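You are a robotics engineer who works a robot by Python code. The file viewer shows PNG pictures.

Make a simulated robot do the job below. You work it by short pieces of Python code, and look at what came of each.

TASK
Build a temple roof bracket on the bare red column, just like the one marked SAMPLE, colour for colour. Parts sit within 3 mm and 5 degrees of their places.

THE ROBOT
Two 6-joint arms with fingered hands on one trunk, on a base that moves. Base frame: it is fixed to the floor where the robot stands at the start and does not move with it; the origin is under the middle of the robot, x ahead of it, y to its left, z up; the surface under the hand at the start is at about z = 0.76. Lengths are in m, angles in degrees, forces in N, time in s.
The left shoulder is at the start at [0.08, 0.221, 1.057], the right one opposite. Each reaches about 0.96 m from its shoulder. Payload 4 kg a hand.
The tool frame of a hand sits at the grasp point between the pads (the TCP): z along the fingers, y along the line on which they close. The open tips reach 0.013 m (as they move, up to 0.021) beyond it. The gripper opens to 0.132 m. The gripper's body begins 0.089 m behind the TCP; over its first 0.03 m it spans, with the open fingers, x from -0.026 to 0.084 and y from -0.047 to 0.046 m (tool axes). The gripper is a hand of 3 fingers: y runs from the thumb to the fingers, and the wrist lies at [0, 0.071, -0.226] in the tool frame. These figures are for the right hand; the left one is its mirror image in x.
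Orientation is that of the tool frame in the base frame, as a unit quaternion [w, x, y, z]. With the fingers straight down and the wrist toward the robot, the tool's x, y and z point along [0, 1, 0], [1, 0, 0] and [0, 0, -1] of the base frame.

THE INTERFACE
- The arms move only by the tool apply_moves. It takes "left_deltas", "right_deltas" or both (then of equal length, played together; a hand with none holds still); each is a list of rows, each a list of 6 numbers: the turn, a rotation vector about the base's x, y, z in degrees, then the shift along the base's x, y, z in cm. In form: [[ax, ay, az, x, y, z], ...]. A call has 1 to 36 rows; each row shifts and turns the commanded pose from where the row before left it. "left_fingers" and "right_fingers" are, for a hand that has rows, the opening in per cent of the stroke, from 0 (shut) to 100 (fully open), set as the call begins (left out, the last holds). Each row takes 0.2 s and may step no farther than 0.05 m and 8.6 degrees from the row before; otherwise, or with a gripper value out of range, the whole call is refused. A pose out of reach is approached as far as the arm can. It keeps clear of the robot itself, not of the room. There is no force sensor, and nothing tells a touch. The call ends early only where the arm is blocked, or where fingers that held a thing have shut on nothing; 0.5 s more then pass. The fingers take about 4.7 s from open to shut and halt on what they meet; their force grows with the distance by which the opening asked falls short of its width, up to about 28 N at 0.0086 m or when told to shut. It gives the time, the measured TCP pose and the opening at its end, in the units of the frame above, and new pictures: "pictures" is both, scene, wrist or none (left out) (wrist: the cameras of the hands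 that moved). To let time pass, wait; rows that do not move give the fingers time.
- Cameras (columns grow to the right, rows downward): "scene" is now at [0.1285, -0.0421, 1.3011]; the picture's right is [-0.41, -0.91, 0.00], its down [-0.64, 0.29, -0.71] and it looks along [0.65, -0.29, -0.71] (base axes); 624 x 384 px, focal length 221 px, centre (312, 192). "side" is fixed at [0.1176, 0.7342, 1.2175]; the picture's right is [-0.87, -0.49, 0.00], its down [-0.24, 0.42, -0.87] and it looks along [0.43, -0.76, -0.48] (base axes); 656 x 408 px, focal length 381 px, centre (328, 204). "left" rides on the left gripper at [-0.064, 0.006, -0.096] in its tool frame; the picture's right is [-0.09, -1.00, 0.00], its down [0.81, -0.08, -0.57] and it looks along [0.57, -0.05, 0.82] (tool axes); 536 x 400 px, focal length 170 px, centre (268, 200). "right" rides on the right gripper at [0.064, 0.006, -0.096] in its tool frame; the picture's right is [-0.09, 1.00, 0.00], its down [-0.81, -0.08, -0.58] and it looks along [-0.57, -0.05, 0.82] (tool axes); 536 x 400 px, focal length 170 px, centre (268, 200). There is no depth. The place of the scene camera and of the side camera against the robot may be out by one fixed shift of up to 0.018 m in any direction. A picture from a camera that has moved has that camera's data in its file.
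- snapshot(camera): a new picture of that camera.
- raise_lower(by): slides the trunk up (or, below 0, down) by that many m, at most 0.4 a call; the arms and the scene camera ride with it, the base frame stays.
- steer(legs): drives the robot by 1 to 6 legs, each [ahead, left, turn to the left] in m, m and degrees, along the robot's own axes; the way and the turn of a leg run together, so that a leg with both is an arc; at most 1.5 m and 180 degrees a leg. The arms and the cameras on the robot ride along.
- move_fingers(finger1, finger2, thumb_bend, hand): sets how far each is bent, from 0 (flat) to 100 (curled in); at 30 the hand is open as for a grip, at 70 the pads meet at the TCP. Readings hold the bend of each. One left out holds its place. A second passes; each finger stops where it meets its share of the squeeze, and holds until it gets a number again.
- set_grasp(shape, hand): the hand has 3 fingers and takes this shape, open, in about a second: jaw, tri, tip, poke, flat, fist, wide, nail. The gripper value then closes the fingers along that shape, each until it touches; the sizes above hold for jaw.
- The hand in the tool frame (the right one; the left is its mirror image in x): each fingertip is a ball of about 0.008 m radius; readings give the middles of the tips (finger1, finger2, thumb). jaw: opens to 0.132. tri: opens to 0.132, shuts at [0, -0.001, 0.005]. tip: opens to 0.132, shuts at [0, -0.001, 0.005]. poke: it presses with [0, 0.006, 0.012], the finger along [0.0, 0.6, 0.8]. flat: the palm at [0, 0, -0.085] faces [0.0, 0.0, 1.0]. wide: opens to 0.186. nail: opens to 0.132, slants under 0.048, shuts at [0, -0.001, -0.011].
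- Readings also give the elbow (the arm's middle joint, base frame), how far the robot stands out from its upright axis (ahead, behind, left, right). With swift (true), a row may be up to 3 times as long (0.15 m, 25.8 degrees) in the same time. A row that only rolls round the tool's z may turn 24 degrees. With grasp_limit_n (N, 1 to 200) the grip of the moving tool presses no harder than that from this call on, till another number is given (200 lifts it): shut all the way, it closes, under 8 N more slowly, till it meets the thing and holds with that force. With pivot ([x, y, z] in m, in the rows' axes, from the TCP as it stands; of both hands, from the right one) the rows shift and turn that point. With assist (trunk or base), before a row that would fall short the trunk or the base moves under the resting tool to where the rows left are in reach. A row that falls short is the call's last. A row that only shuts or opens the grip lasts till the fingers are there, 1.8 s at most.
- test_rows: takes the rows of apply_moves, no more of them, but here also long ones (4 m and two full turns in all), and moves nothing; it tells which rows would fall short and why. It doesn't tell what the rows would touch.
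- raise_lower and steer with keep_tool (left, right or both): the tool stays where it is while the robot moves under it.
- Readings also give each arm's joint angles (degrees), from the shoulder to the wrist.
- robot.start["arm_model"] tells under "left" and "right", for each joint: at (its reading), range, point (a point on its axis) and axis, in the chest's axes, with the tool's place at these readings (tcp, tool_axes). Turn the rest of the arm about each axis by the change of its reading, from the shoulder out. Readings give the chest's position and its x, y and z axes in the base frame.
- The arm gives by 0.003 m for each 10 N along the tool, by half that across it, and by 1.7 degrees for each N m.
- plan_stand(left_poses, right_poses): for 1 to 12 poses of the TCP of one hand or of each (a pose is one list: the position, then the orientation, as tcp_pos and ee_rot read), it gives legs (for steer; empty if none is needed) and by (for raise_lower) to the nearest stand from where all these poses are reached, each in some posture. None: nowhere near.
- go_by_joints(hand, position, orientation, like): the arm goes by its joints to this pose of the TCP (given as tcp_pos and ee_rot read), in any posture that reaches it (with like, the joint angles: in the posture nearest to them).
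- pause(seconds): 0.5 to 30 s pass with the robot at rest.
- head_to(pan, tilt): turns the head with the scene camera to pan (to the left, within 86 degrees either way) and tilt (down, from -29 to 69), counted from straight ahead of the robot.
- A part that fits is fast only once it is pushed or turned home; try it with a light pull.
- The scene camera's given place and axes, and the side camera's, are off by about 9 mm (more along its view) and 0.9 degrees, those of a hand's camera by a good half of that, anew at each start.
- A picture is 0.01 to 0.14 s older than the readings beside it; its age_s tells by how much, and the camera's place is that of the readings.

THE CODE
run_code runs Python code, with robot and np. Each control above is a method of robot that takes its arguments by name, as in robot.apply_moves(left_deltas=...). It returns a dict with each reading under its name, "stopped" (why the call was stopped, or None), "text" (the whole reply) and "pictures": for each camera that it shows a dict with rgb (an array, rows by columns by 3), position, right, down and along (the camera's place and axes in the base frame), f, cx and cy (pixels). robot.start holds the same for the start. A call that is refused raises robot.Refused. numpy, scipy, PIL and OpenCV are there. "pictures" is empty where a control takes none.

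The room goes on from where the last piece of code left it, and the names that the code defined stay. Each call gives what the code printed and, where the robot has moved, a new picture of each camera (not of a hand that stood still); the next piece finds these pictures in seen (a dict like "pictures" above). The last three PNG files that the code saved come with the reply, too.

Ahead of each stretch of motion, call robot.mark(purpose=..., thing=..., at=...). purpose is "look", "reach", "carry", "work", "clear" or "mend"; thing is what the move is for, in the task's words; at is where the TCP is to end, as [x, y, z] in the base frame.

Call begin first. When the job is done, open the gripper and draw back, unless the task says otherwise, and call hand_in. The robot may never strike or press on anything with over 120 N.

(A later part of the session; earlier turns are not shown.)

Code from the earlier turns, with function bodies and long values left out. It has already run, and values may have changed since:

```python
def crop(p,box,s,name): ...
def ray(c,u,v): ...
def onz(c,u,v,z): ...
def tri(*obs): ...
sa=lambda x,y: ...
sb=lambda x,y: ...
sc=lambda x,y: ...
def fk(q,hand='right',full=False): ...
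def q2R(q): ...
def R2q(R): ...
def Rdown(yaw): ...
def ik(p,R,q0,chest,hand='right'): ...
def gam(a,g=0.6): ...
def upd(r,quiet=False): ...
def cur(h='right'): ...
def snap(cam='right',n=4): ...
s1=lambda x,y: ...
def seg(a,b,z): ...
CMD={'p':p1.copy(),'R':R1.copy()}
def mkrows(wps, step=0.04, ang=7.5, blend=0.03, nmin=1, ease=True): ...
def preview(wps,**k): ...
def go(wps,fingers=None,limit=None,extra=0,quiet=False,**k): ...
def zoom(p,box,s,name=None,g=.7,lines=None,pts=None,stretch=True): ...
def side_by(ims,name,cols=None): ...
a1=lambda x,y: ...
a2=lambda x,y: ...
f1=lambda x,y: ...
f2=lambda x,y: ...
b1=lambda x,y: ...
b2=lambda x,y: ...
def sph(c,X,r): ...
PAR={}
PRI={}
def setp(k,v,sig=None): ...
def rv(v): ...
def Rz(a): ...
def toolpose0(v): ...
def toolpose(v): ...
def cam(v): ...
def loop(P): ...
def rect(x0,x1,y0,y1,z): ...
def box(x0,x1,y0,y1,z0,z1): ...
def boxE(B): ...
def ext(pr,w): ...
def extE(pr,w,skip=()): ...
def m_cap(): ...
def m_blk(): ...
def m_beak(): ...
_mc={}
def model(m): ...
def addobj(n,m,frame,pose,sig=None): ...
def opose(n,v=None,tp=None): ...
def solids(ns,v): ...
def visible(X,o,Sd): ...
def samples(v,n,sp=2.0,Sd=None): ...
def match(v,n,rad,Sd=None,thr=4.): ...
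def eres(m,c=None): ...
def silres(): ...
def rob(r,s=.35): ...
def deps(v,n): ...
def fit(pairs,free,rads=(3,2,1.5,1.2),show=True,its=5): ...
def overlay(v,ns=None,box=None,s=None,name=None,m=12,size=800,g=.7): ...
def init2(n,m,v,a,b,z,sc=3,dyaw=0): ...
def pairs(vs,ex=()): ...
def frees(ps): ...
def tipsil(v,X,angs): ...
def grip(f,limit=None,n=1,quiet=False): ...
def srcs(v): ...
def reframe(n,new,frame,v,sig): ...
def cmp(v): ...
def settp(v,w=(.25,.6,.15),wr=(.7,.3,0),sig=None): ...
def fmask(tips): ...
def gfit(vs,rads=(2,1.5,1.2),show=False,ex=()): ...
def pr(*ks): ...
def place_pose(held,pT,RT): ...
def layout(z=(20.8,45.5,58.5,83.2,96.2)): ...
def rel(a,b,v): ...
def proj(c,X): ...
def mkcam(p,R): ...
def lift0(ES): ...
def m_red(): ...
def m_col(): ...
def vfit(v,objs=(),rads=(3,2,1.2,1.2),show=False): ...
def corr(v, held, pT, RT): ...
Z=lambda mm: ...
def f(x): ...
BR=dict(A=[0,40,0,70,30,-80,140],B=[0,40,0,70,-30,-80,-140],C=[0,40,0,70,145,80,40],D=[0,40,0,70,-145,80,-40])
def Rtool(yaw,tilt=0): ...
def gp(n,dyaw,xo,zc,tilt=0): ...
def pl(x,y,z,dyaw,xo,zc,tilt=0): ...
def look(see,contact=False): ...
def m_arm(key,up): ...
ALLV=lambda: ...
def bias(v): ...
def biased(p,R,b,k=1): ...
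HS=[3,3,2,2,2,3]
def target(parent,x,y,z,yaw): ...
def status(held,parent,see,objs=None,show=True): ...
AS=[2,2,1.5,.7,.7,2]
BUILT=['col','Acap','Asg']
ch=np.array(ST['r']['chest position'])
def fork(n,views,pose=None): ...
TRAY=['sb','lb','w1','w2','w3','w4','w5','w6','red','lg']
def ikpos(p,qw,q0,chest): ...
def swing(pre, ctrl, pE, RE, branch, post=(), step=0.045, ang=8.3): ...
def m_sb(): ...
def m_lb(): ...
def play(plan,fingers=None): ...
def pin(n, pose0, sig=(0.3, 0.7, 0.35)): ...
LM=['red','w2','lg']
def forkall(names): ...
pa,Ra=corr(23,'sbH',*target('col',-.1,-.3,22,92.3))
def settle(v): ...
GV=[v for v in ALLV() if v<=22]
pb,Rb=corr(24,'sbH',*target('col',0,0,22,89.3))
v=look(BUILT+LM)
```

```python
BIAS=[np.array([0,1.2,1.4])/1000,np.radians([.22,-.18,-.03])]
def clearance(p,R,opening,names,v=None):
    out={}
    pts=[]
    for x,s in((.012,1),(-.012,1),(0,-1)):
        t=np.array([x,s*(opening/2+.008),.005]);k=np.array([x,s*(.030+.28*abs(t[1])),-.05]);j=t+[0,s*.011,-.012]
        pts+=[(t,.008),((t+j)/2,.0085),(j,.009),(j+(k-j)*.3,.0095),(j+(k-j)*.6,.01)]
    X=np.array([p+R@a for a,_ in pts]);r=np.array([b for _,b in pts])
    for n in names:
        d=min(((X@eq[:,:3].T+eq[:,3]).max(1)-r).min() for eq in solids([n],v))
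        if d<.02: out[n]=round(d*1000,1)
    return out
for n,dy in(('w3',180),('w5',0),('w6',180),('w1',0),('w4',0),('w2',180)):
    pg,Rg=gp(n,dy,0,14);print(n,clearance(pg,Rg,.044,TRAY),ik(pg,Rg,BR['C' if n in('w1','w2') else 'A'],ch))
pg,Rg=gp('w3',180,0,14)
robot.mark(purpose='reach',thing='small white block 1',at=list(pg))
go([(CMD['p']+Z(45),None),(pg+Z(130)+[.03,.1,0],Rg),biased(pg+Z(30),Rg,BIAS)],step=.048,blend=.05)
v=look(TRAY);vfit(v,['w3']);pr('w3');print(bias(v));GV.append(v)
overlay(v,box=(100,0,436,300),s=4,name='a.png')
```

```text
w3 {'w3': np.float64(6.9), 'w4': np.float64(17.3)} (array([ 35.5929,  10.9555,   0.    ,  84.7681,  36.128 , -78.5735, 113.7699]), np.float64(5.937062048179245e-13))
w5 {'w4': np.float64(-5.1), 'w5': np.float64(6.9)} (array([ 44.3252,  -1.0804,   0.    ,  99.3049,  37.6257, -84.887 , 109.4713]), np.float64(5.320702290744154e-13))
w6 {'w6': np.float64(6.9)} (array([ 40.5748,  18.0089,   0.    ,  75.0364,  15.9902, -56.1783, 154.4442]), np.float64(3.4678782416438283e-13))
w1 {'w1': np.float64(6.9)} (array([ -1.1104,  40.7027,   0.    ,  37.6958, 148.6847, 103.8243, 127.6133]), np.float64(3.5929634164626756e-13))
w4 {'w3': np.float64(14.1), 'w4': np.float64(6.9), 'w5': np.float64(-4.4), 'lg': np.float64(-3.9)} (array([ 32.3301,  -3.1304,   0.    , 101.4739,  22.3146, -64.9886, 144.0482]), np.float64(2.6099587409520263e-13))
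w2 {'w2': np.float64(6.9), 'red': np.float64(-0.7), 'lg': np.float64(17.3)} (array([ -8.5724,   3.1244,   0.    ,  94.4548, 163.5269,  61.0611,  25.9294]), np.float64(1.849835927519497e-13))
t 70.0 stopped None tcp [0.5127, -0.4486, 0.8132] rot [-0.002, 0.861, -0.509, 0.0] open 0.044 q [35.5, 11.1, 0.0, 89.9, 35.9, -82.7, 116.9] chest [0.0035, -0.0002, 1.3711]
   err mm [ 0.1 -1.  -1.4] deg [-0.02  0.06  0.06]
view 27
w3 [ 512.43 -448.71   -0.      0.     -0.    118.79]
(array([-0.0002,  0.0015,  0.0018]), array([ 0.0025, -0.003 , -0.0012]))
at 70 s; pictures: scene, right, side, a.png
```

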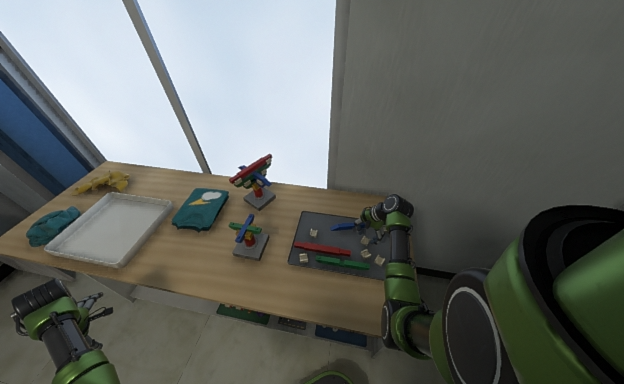

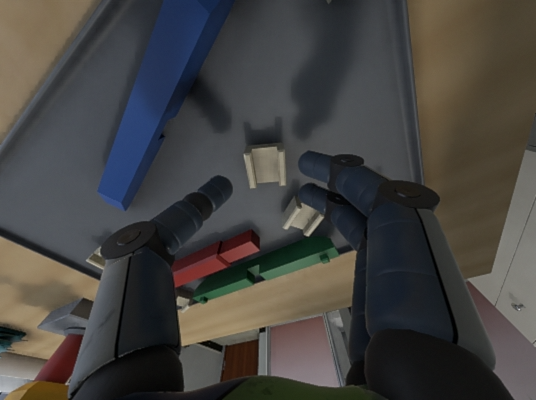

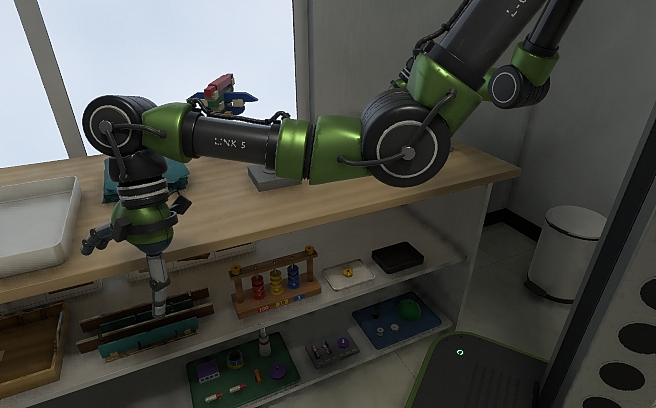

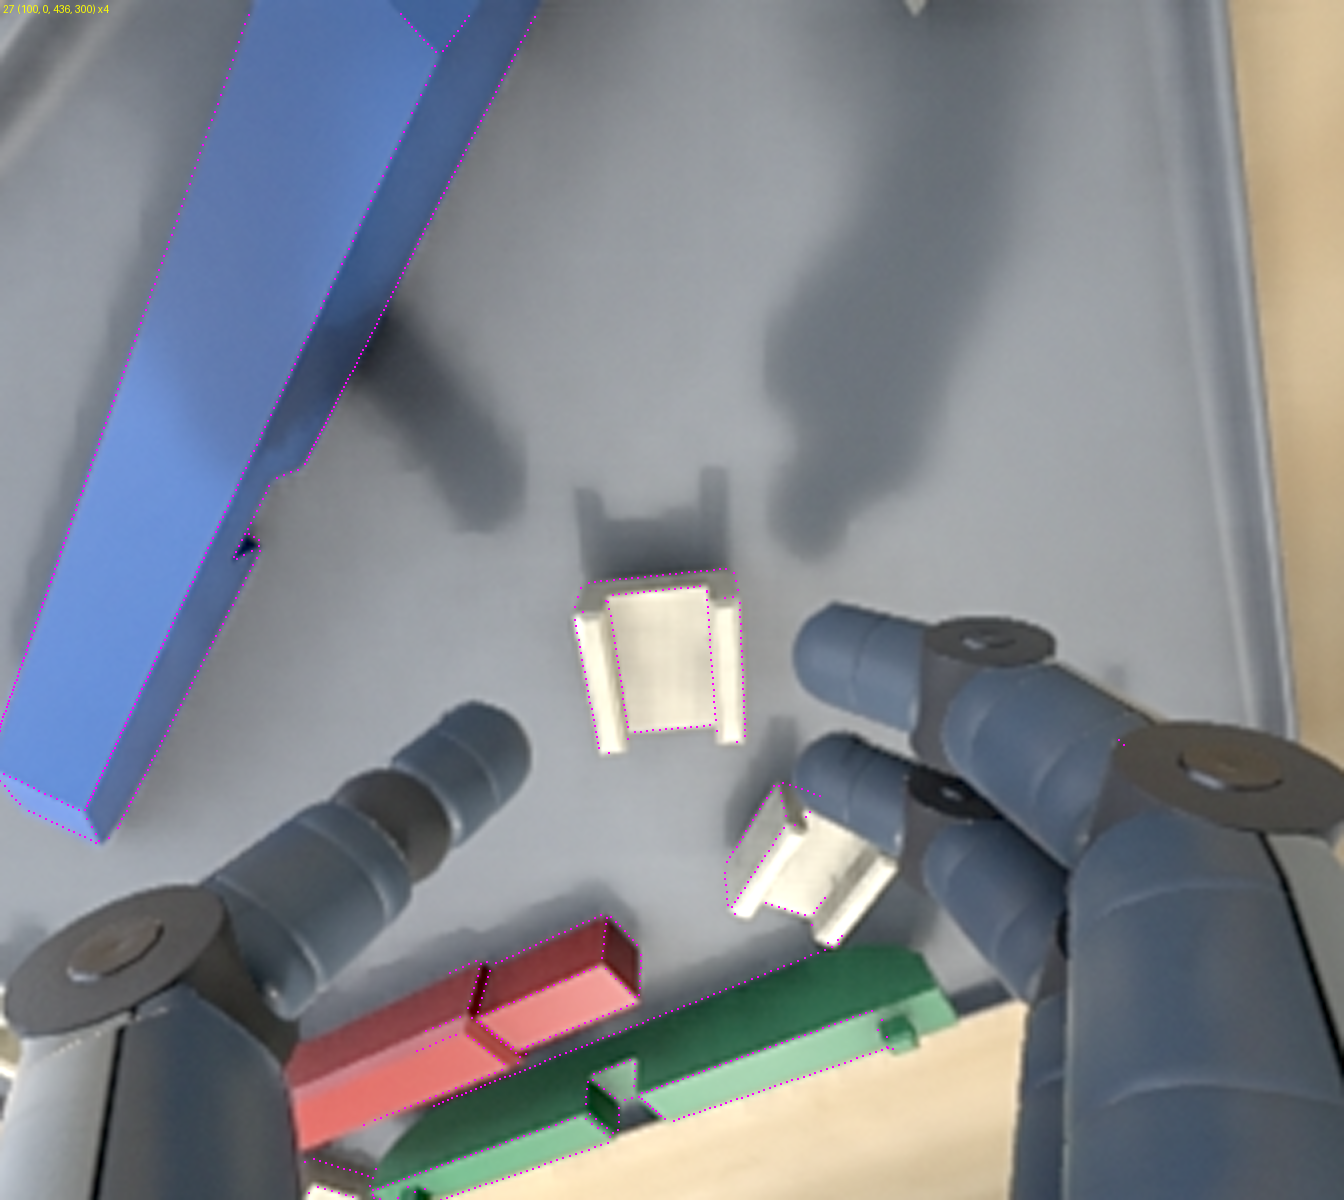

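```python
def take(n,dyaw,xo,zc,force,tilt=0,yo=0,b=None):
    pg,Rg=gp(n,dyaw,xo,zc,tilt);pg=pg+Rg[:,1]*(.0003+yo/1000)
    go([biased(pg,Rg,b or BIAS)],step=.02)
    v=look(TRAY);vfit(v);reframe(n,n+'H','hand',v,HS);o=PAR[('o',n+'H')]
    if abs(o[5])>135: o[5]-=180*np.sign(o[5]);o[3:5]*=-1;PRI[('o',n+'H')][0][:]=o
    pr(n+'H')
    if abs(o[0]-xo)>2.2+abs(tilt)*.4: raise RuntimeError('off along x')
    TRAY.remove(n);pin(n+'H',o.copy());grip(0,force);return v
take('w3',180,0,14,3,b=bias(27))
PX=50.3
pT,RT=target('Asb',PX,0,26,0);pp,Rp=place_pose('w3H',pT,RT)
robot.mark(purpose='carry',thing='small white block 1',at=list(pp))
go([(CMD['p']+Z(60),None),(pp+Z(45)+[-.02,-.05,0],Rp),biased(pp+Z(11),Rp,BIAS)],step=.048,blend=.04)
v=status('w3H','Asb',BUILT+LM);overlay(v,box=(100,50,436,350),s=4,name='a.png')
```

```text
t 71.2 stopped None tcp [0.5109, -0.4481, 0.783] rot [-0.002, 0.86, -0.51, 0.0] open 0.044 q [35.5, 10.7, 0.0, 85.6, 36.4, -78.9, 114.0] chest [0.0035, -0.0002, 1.3711]
   err mm [-1.1 -0.8 -2. ] deg [ 0.05  0.06 -0.06]
view 28
w3H [  1.02   1.07 -18.53  -0.09  -0.09  -0.03]
t 72.6 stopped None tcp [0.5109, -0.4481, 0.7828] rot [-0.002, 0.861, -0.509, 0.0] open 0.027 q [35.5, 10.6, 0.0, 85.6, 36.4, -78.8, 114.0] chest [0.0035, -0.0003, 1.3711]
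   tips [[0.0123, 0.021, 0.0047], [-0.0119, 0.0211, 0.0052], [-0.0003, -0.0233, 0.0036]] [62.0, 62.0, 61.0]
t 76.7 stopped None tcp [0.7398, -0.031, 0.9345] rot [-0.002, 0.946, -0.323, -0.001] open 0.027 q [-12.2, 43.2, 0.0, 59.2, 26.0, -71.4, 138.4] chest [0.0045, 0.0021, 1.3718]
   err mm [ 1.4 -0.7 -1.1] deg [-0.09  0.2   0.04]
view 29
rel [51.95  1.21 36.42 -0.27 -0.05 -0.26] inhand [  1.15   1.01 -18.4   -0.37  -0.3   -0.3 ] bias [-1.8  1.   1.9] [ 0.28 -0.08 -0.04]
at 77 s; pictures: scene, right, side, a.png
```

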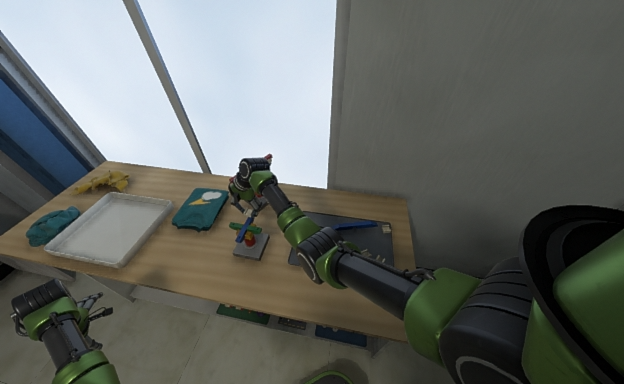

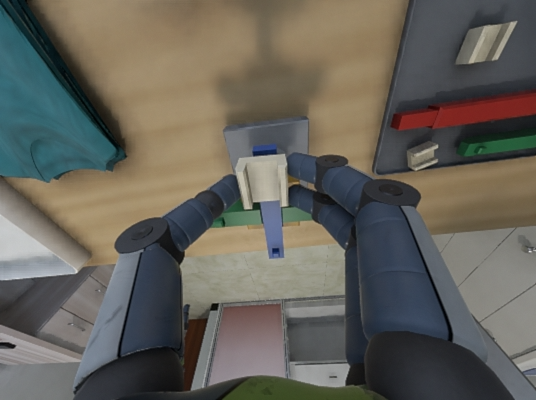

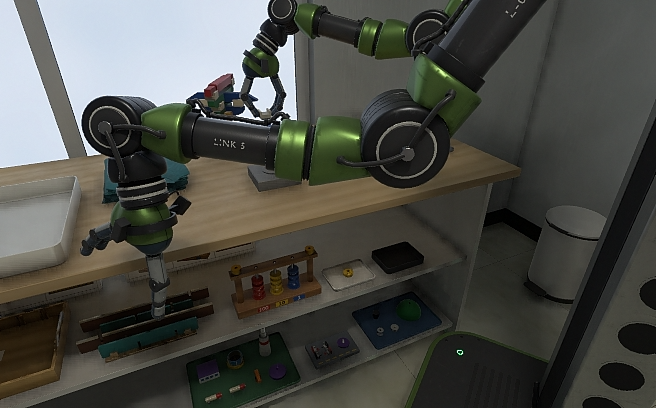

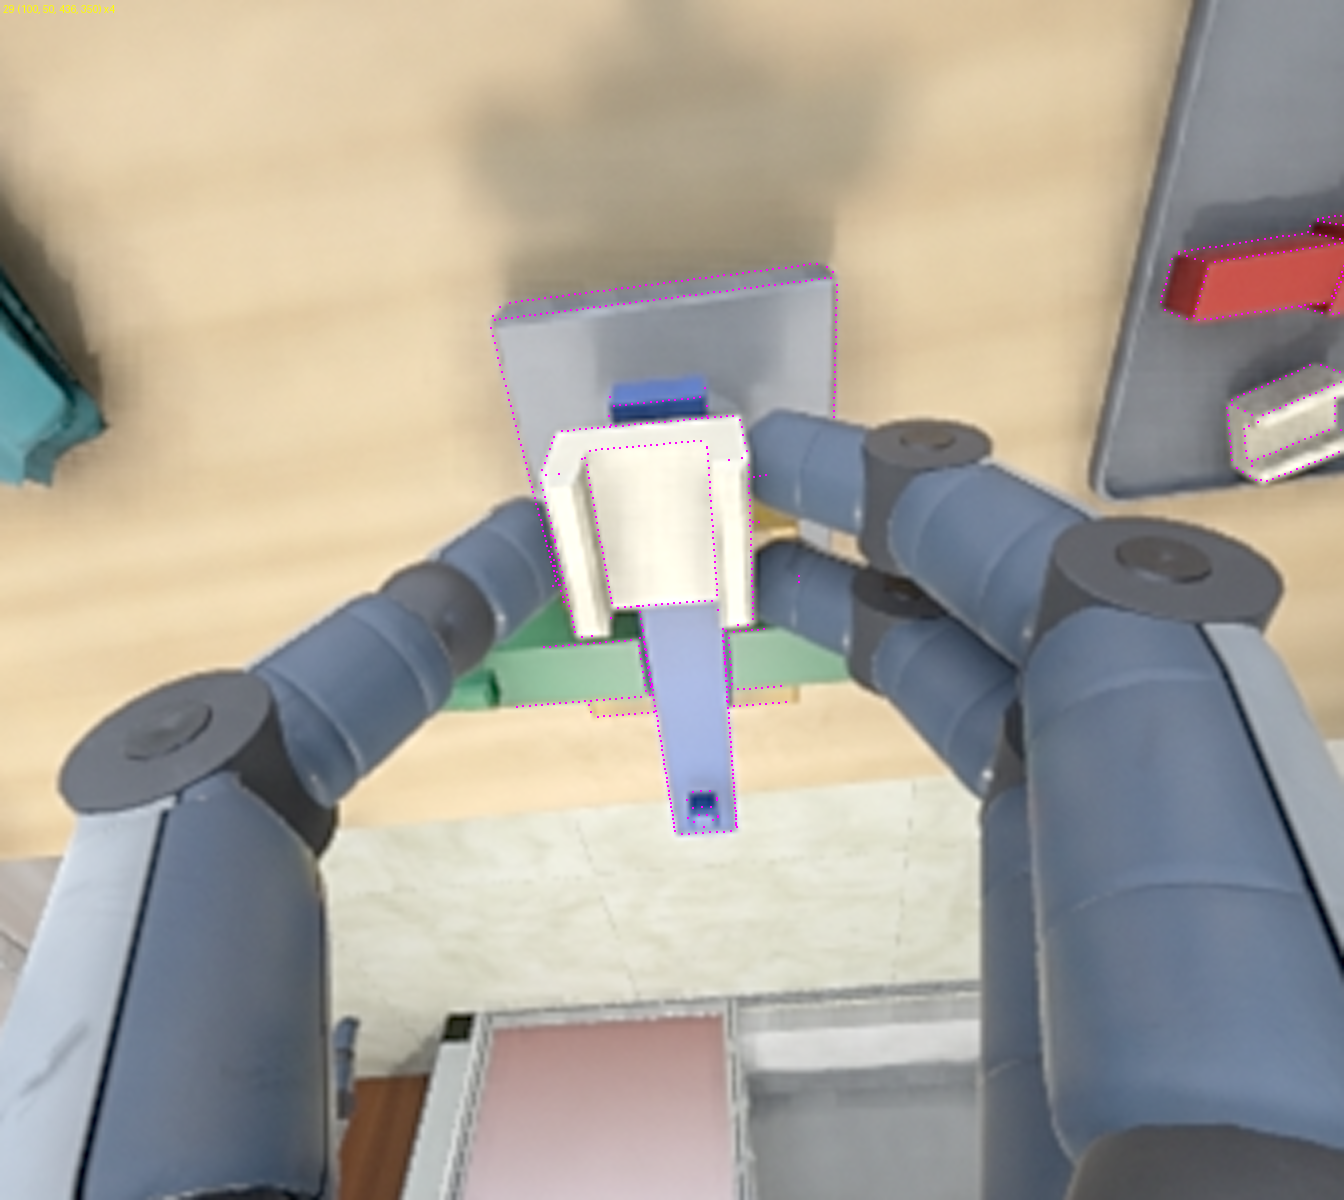

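```python
vfit(29,['w3H','Asb']);pr('Asb');print(rel('w3H','Asb',29))
def corr2(v,held,pT,RT,k=.7):
    pp,Rp=corr(v,held,pT,RT);b=bias(v);return pp-(1-k)*(b[0]-BIAS[0]),Rp
pT,RT=target('Asb',PX,0,26,0);pp,Rp=corr2(29,'w3H',pT,RT)
go([(pp+Z(8),Rp)],step=.003,ang=1.5,blend=0,ease=False)
v=status('w3H','Asb',BUILT+LM,['Asb']);pr('Asb')
```

```text
Asb [ 0.71 -0.62 21.71 -0.02  0.12 89.07]
[52.17  1.17 37.27 -0.24 -0.44 -0.29]
t 77.5 stopped None tcp [0.7378, -0.0313, 0.9299] rot [-0.004, 0.946, -0.323, -0.001] open 0.027 q [-12.1, 42.6, 0.0, 59.9, 26.4, -71.3, 138.3] chest [0.0045, 0.0021, 1.3718]
   err mm [ 1.1 -1.2 -2.4] deg [-0.27  0.04 -0.25]
view 30
rel [50.39 -0.18 34.18  0.11 -0.12 -0.24] inhand [  1.13   0.99 -18.41  -0.45  -0.23  -0.29] bias [-1.3  1.5  1.4] [0.3  0.09 0.24]
Asb [ 0.83 -0.41 21.86 -0.12  0.04 89.03]
at 77 s; pictures: scene, side
```

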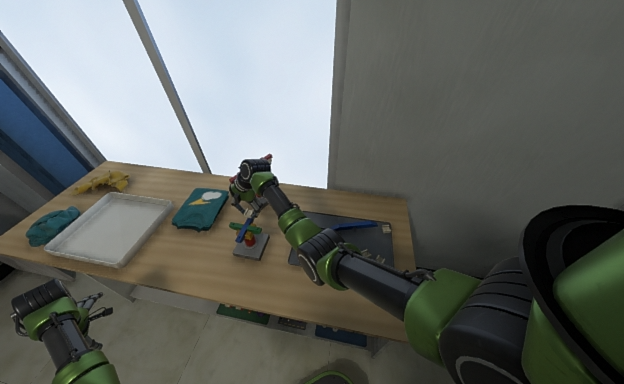

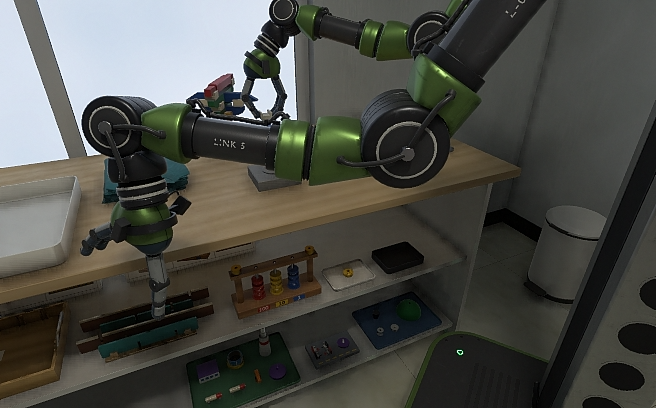

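```python
pT,RT=target('Asb',PX,0,26,0);pp,Rp=corr(30,'w3H',pT,RT)
go([(pp+Z(.8),Rp)],step=.003,ang=1.5,blend=0,ease=False)
v=status('w3H','Asb',BUILT+LM,['Asb']);pr('Asb')
overlay(v,box=(200,105,340,280),s=6,name='a.png')
```

```text
t 78.5 stopped None tcp [0.7378, -0.0317, 0.9235] rot [-0.005, 0.948, -0.319, -0.005] open 0.027 q [-11.9, 42.9, 0.0, 57.9, 27.1, -70.5, 137.2] chest [0.0045, 0.0021, 1.3718]
   err mm [ 1.1 -1.7 -1.4] deg [-0.08  0.37  0.02]
view 31
rel [51.76 -0.42 26.03  0.15  0.55  0.07] inhand [  1.19   1.02 -18.31  -0.35  -0.54  -0.34] bias [-1.5  1.7  1.8] [ 0.23 -0.3   0.02]
Asb [ 0.71 -1.43 21.83 -0.22 -0.51 89.13]
at 78 s; pictures: scene, right, side, a.png
```

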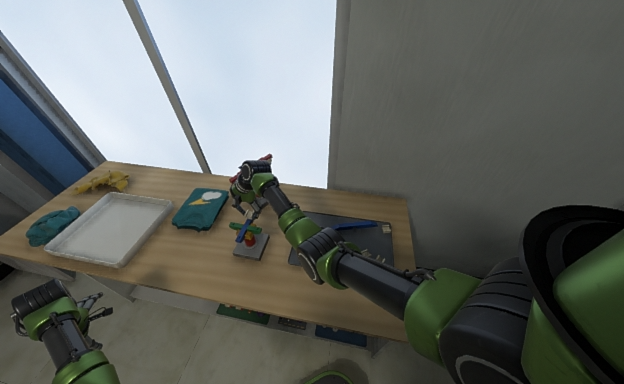

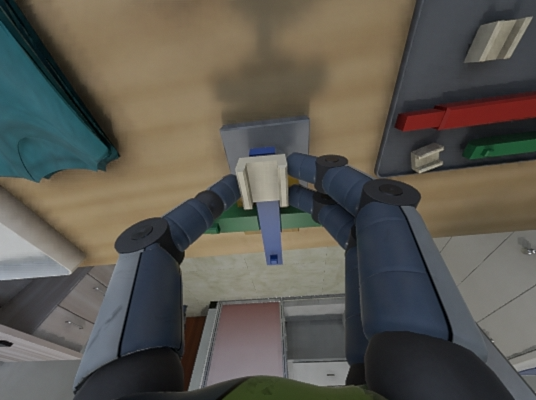

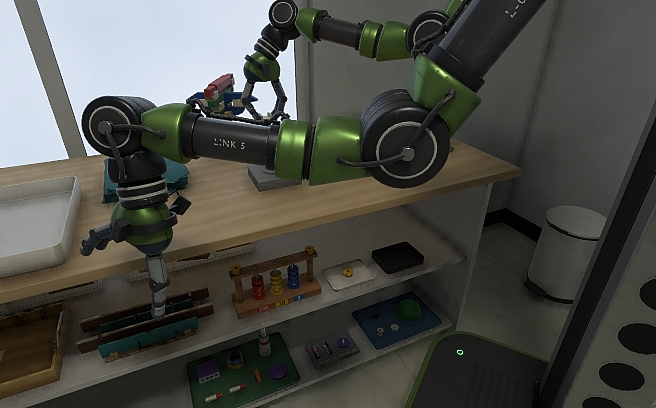

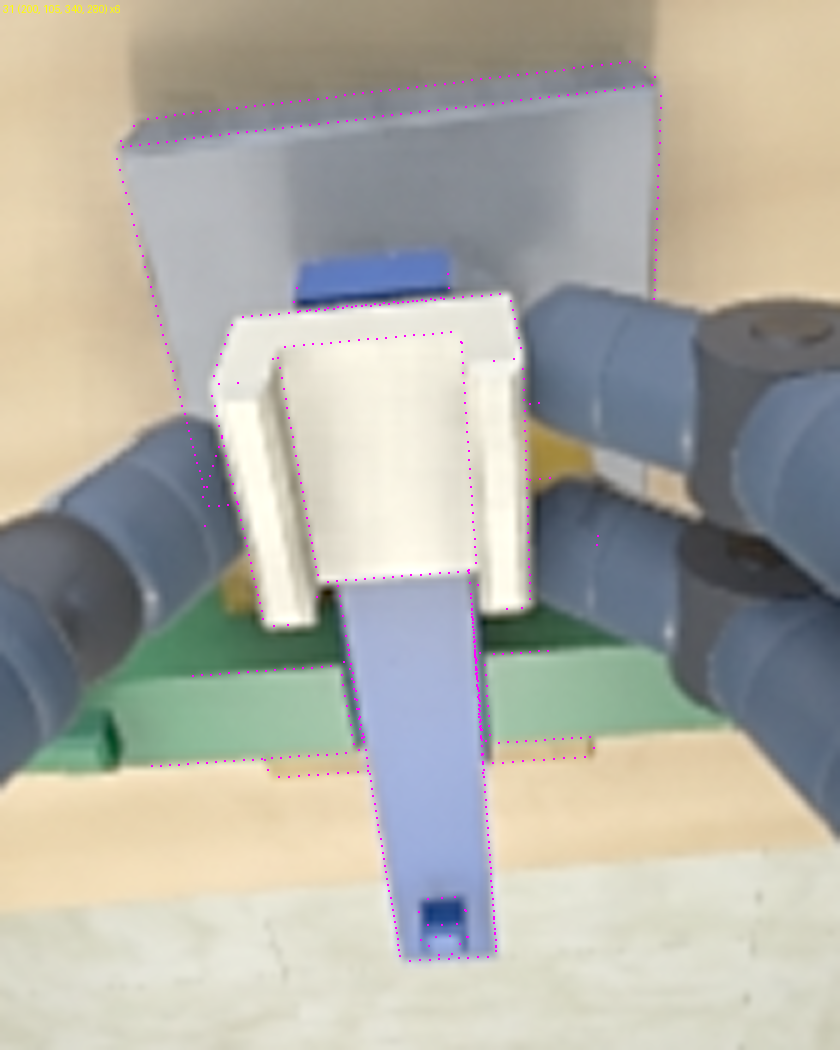

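```python
_extE0=extE
def extE(pr_,w,skip=()):
    E=[]
    for s in(-1,1): E+=[e for i,e in enumerate(loop([(x,s*w,z) for x,z in pr_])) if i not in skip]
    return E+[((x,-w,z),(x,w,z)) for i,(x,z) in enumerate(pr_) if z!=0 or (i not in skip and (i-1)%len(pr_) not in skip)]
_mc.clear();PAR['arm'][4]=15
AS=[1,1,.25,.15,.15,1.5]
addobj('Asb','sb','col',[.7,-.1,22,0,0,89.05],AS);addobj('Asg','sg','col',[.45,.2,22,0,0,-.85],AS)
GV+=[26,28,29,30,31]
gfit(GV,rads=(1.5,1.2));pr('he','col','arm','short','blk',*BUILT[1:],'w3H');print([rel('w3H','Asb',k) for k in(29,30,31)])
robot.mark(purpose='clear',thing='small white block 1',at=list(CMD['p']+Z(30)))
grip(33)
go([(CMD['p']+Z(30),None)],step=.025)
def adopt(n,m,parent,x,z,sig=[1,1,1.5,1,1,4]):
    addobj('tmp',m,parent,[x,0,z,0,0,0]);reframe('tmp',n,'col',None,sig);BUILT.append(n)
adopt('Ab3','blk','Asb',PX,26)
v=look(BUILT+LM);vfit(v,BUILT[1:],show=True);print(rel('Ab3','Asb',v))
overlay(v,box=(150,60,400,280),s=5,name='a.png')
```

```text
he [-7.09  0.95  1.75 -0.11 -0.31  0.45]
col [ 700.5     0.03  856.41   -0.      0.   -126.76]
arm [ 9.08 26.03  9.35 12.94 13.95 20.01]
short [65.17 50.27]
blk [15.12 15.12  9.46 21.66 13.99  4.86]
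Acap [ 0.39  0.34  0.11 -0.01 -0.01 -0.69]
Asg [ 0.55  0.22 22.02 -0.01  0.11 -0.86]
Asb [ 0.78 -0.21 22.06 -0.02 -0.09 89.03]
w3H [  1.25   0.87 -18.29  -0.44  -0.49  -0.3 ]
[array([52.  ,  1.18, 36.78, -0.3 , -0.4 , -0.28]), array([50.35, -0.18, 33.92,  0.03, -0.25, -0.27]), array([50.39, -0.29, 26.11, -0.14,  0.2 ,  0.19])]
t 79.6 stopped None tcp [0.7374, -0.032, 0.9235] rot [-0.005, 0.948, -0.319, -0.005] open 0.0421 q [-11.9, 42.8, 0.0, 58.2, 27.1, -70.6, 137.2] chest [0.0045, 0.0021, 1.3718]
   tips [[0.0117, 0.0307, 0.0051], [-0.0119, 0.029, 0.0061], [0.0, -0.0294, 0.0037]] [57.0, 57.0, 57.0]
t 81.0 stopped None tcp [0.7374, -0.0304, 0.9532] rot [-0.005, 0.948, -0.319, -0.005] open 0.0426 q [-12.0, 43.6, 0.0, 61.7, 26.5, -74.5, 139.3] chest [0.0045, 0.0021, 1.3718]
   err mm [ 0.7 -0.4 -1.7] deg [-0.08  0.37  0.02]
view 32
('v', 32) [ 0.4  -0.29 -0.23 -0.01 -0.04  0.01] +- [0.17 0.19 0.21 0.04 0.05 0.02]
('o', 'Acap') [ 0.35 -0.1  -0.03  0.   -0.01 -0.73] +- [0.21 0.27 0.19 0.05 0.05 0.34]
('o', 'Asg') [ 0.58  0.09 21.99 -0.01  0.01 -0.83] +- [0.22 0.27 0.24 0.15 0.15 0.24]
('o', 'Asb') [ 0.76 -0.4  21.99  0.   -0.03 88.93] +- [0.19 0.23 0.23 0.15 0.14 0.15]
('o', 'Ab3') [ 2.29 50.03 48.37 -0.34 -0.24 89.34] +- [0.27 0.29 0.53 0.7  0.79 0.4 ]
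32/col:120,0.15 32/Acap:50,0.16 32/Asg:90,0.13 32/Asb:120,0.15 32/Ab3:100,0.16 32/red:303,0.16 32/w2:66,0.12 32/lg:147,0.17
[50.46 -0.59 26.35 -0.34 -0.21  0.41]
at 81 s; pictures: scene, right, side, a.png
```

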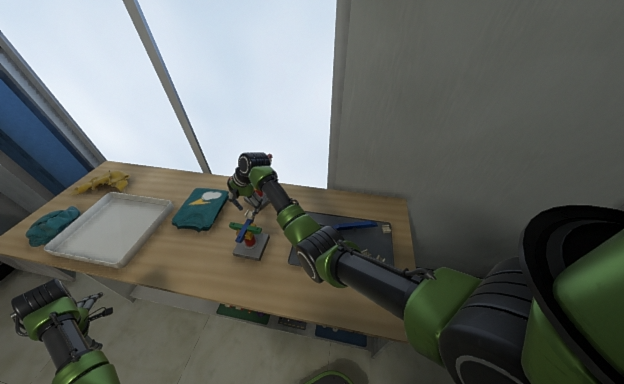

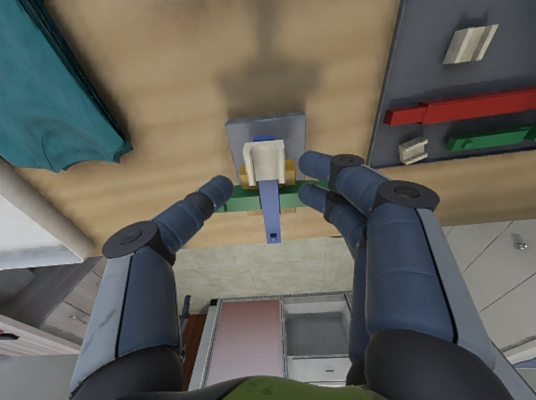

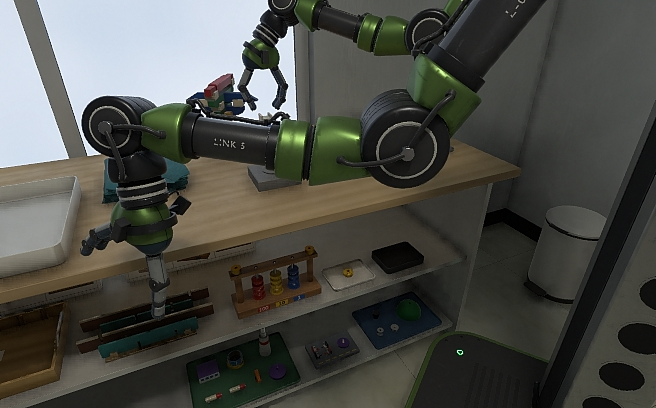

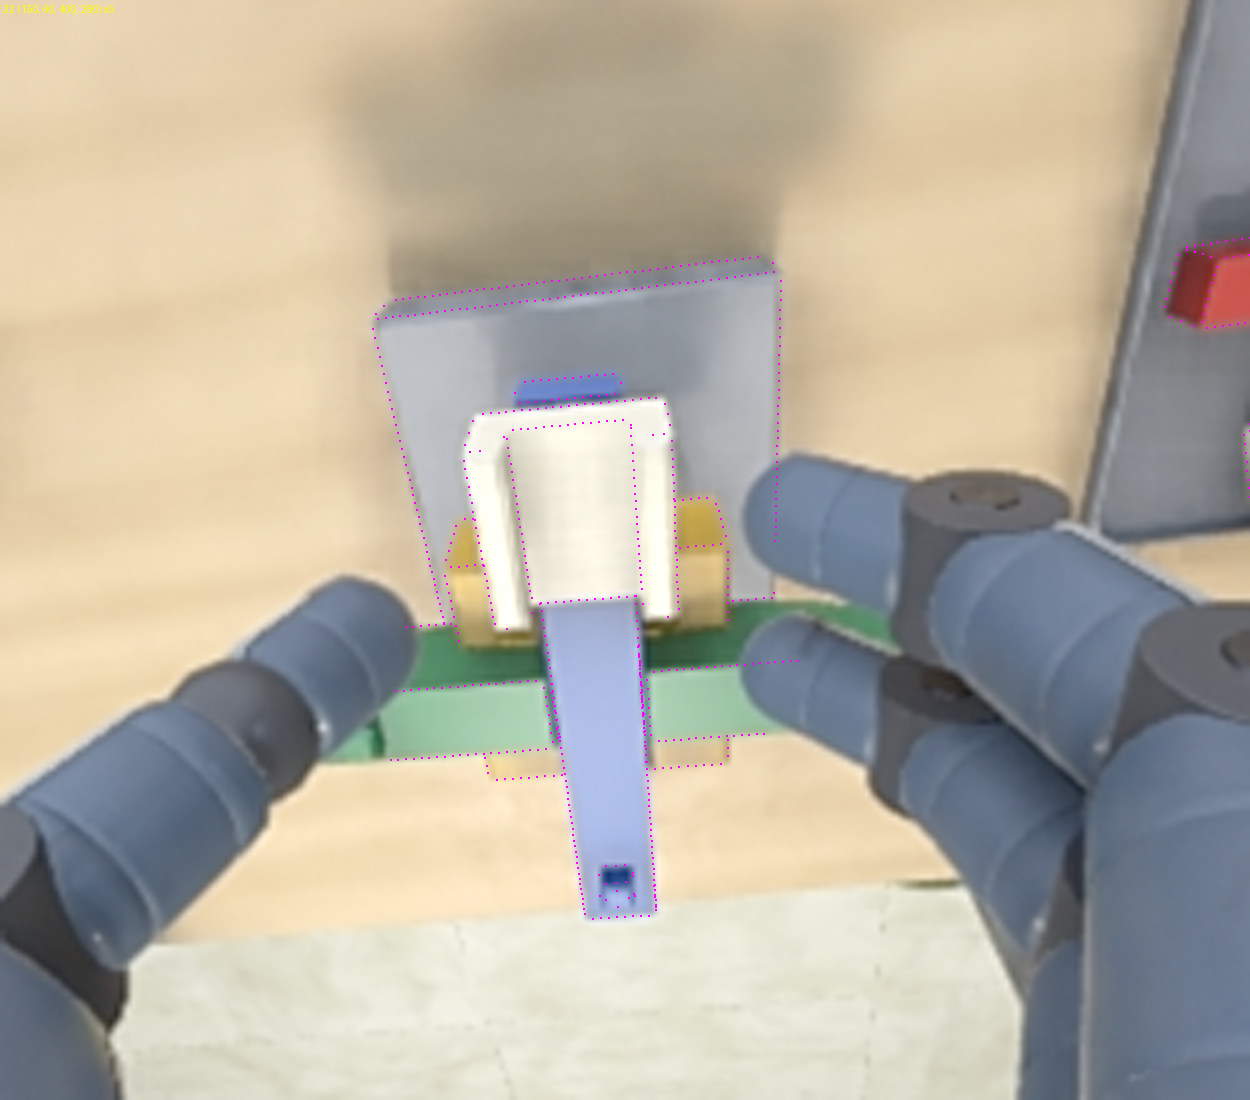

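```python
def repri(*ns):
    for n in ns: PRI[('o',n)]=(PAR[('o',n)].copy(),np.array(AS,float))
def level(n,z): PAR[('o',n)][2:5]=[z,0,0];repri(n)
level('Ab3',48);GV.append(32)
BIAS=[np.array([-.5,1.3,1.6])/1000,np.radians([.22,-.15,-.0])]
pg,Rg=gp('w6',180,0,16.5)
robot.mark(purpose='reach',thing='small white block 2',at=list(pg))
go([(pg+Z(120)+[.04,.1,0],Rdown(-100)),biased(pg+Z(28),Rg,BIAS)],step=.048,blend=.06)
v=look(TRAY);vfit(v,['w6']);pr('w6');print(bias(v));GV.append(v)
overlay(v,box=(100,0,436,300),s=4,name='a.png')
```

```text
t 84.7 stopped None tcp [0.5257, -0.5647, 0.8119] rot [0.001, -0.577, 0.816, 0.0] open 0.0426 q [40.4, 17.8, 0.0, 80.7, 15.3, -61.2, 156.3] chest [0.0041, -0.0008, 1.3718]
   err mm [ 0.6 -0.8 -3.4] deg [-0.15  0.06  0.07]
view 33
w6 [ 525.75 -564.96   -0.     -0.     -0.     70.51]
(array([-0.0008,  0.0009,  0.0031]), array([ 0.0024, -0.0025,  0.0003]))
at 85 s; pictures: scene, right, side, a.png
```

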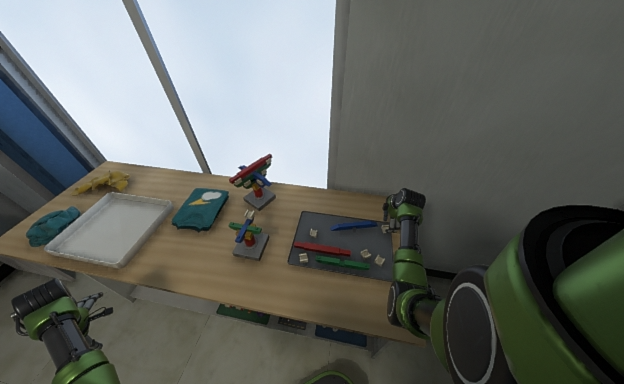

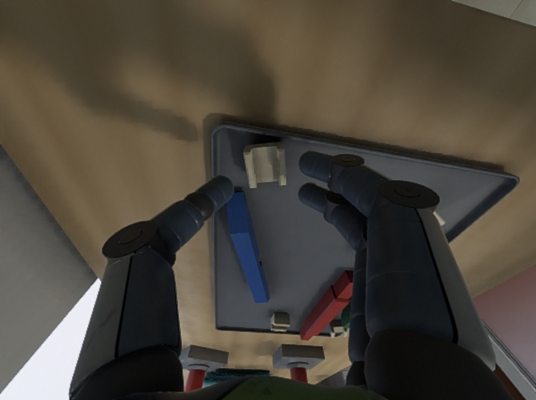

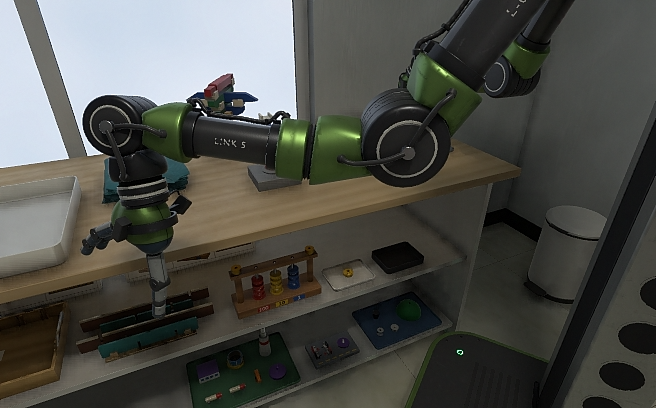

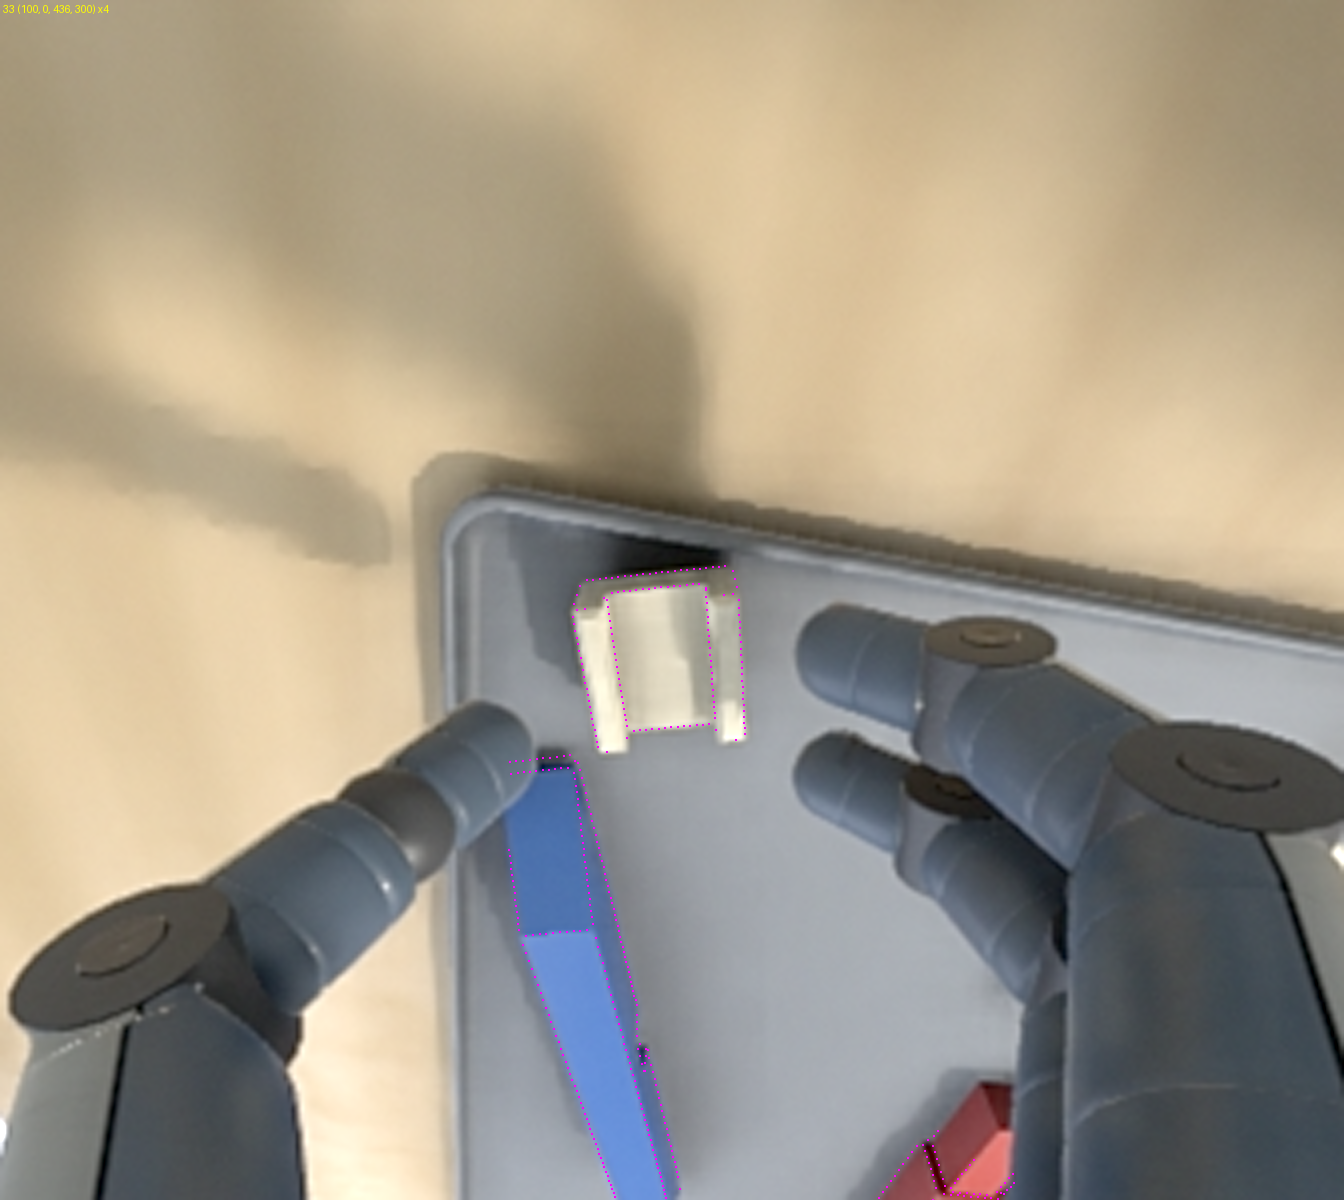

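```python
def gotail(wps,tail,fingers=None,**k):
    rows,poses=mkrows(wps,**k);p,R=poses[-1]
    for t in tail: rows.append([0,0,0,0,0,-t/10]);p=p-Z(t)
    tx=robot.test_rows(right_deltas=rows)['text']
    if not tx.startswith('every row is in reach'): raise RuntimeError(tx)
    play((rows,p,R),fingers)
def carry(held,pT,RT,hover,via,lift=60):
    pp,Rp=place_pose(held,pT,RT);pb,Rb=biased(pp,Rp,BIAS)
    gotail([(CMD['p']+Z(lift),None)]+[(pb+np.array(x),Rb) for x in via]+[(pb+Z(hover+14),Rb)],[7,4,3],step=.048,blend=.04)
take('w6',180,0,15,3,b=[(bias(33)[0]+BIAS[0])/2,BIAS[1]])
pT,RT=target('Asb',-PX,0,26,0)
robot.mark(purpose='carry',thing='small white block 2',at=list(place_pose('w6H',pT,RT)[0]))
carry('w6H',pT,RT,9.5,[[-.025,-.085,.055]])
v=status('w6H','Asb',BUILT+LM);overlay(v,box=(100,0,436,300),s=4,name='a.png')
```

```text
t 85.8 stopped None tcp [0.525, -0.5666, 0.7855] rot [0.0, -0.577, 0.817, 0.002] open 0.0426 q [40.5, 18.1, 0.0, 75.8, 16.0, -57.0, 154.8] chest [0.0032, 0.0008, 1.3713]
   err mm [ 0.2 -2.8 -1.1] deg [-0.03  0.28 -0.05]
view 34
w6H [ -1.28   0.01 -21.45   0.23  -0.01   0.08]
t 87.8 stopped None tcp [0.5254, -0.5666, 0.7855] rot [-0.001, -0.576, 0.817, 0.001] open 0.0273 q [40.5, 18.2, 0.0, 75.8, 15.8, -57.0, 154.9] chest [0.0032, 0.0007, 1.3712]
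   tips [[0.012, 0.0211, 0.0056], [-0.0119, 0.0225, 0.0049], [-0.0001, -0.0232, 0.004]] [62.0, 61.0, 62.0]
t 92.3 stopped None tcp [0.6608, 0.0311, 0.9327] rot [0.001, 0.945, -0.327, -0.001] open 0.0275 q [-20.0, 32.8, 0.0, 77.6, 20.5, -75.8, 149.3] chest [0.004, 0.0015, 1.3719]
   err [ 0.2  0.  -4.3] [-0.12  0.15 -0.27]
view 35
rel [-49.83   1.22  33.1    0.71   0.21   1.35] inhand [ -0.76   0.38 -21.73   0.79   0.13   1.69] bias [-0.9  0.6  3.7] [ 0.07 -0.09  0.26]
at 92 s; pictures: scene, right, side, a.png
```

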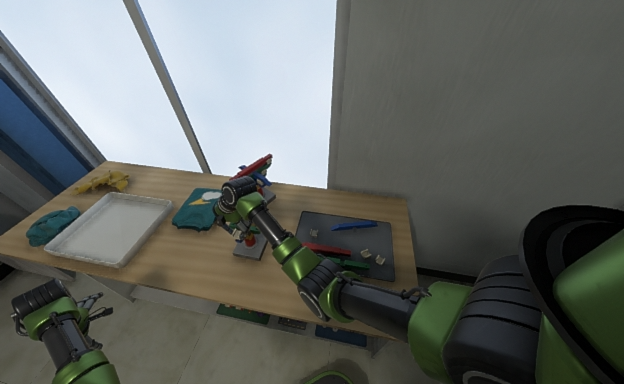

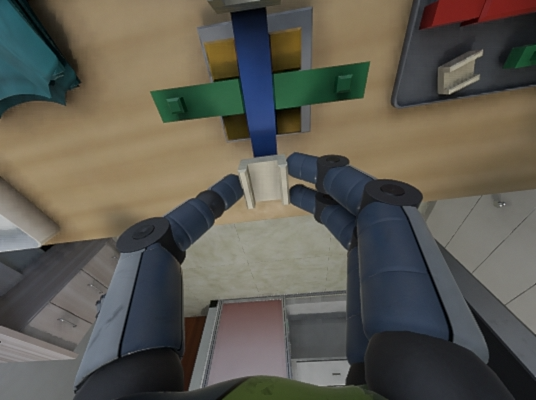

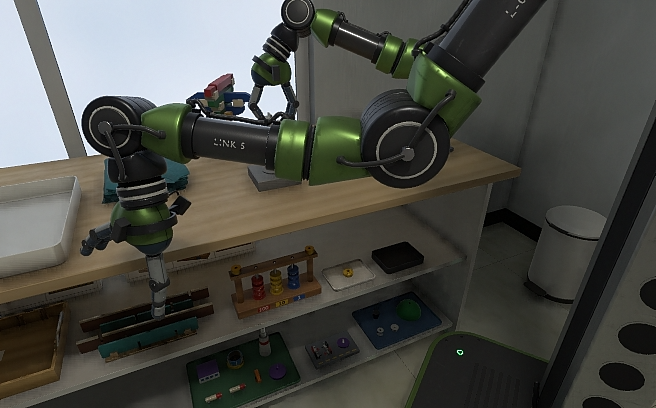

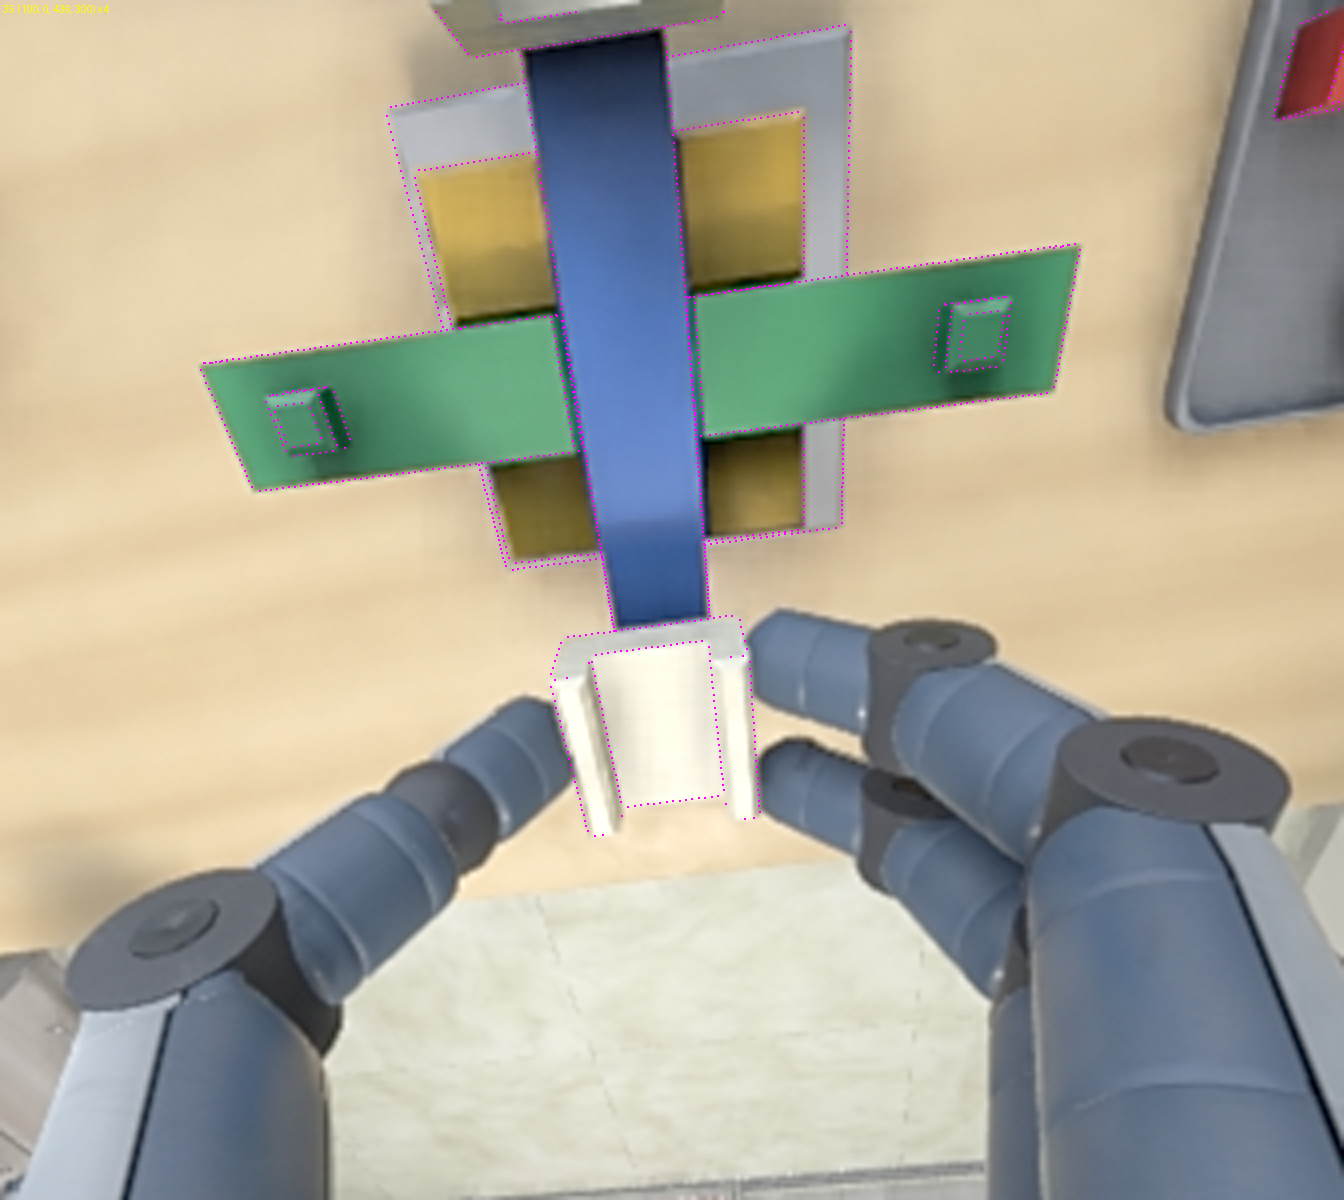

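```python
vfit(35,['w6H','Asb','Asg','Acap']);pr(*BUILT[1:]);print(rel('w6H','Asb',35))
pT,RT=target('Asb',-PX,0,26,0);pp,Rp=corr(35,'w6H',pT,RT)
go([(pp+Z(7),Rp),(pp+Z(4),Rp)],step=.002,ang=1.5,blend=0,ease=False)
v=status('w6H','Asb',BUILT+LM,['Asb','Asg','Acap']);pr(*BUILT[1:])
```

```text
Acap [ 0.38  0.17 -0.21 -0.   -0.01 -0.73]
Asg [ 0.58  0.06 21.91  0.    0.06 -0.87]
Asb [ 0.77 -0.1  22.02  0.   -0.   88.98]
Ab3 [ 2.29 50.03 48.    0.    0.   89.34]
[-50.12   1.27  32.99   0.71   0.17   1.3 ]
t 93.4 stopped None tcp [0.6589, 0.0302, 0.9305] rot [0.006, 0.942, -0.336, -0.002] open 0.0275 q [-20.2, 32.7, 0.0, 77.6, 19.3, -75.7, 150.5] chest [0.0039, 0.0014, 1.372]
   err mm [-0.8 -0.2 -3.5] deg [ 0.04  0.15 -0.06]
view 36
rel [-50.42  -0.53  31.11   0.22   0.17   0.28] inhand [ -0.82   0.43 -21.7    0.87   0.24   1.8 ] bias [-0.6  1.1  2.6] [-0.03 -0.05  0.08]
Acap [ 0.4   0.18 -0.06  0.   -0.01 -0.64]
Asg [ 0.53  0.03 22.02  0.    0.08 -0.86]
Asb [ 0.76 -0.1  22.11 -0.03 -0.   88.99]
Ab3 [ 2.29 50.03 48.    0.    0.   89.34]
at 93 s; pictures: scene, side
```

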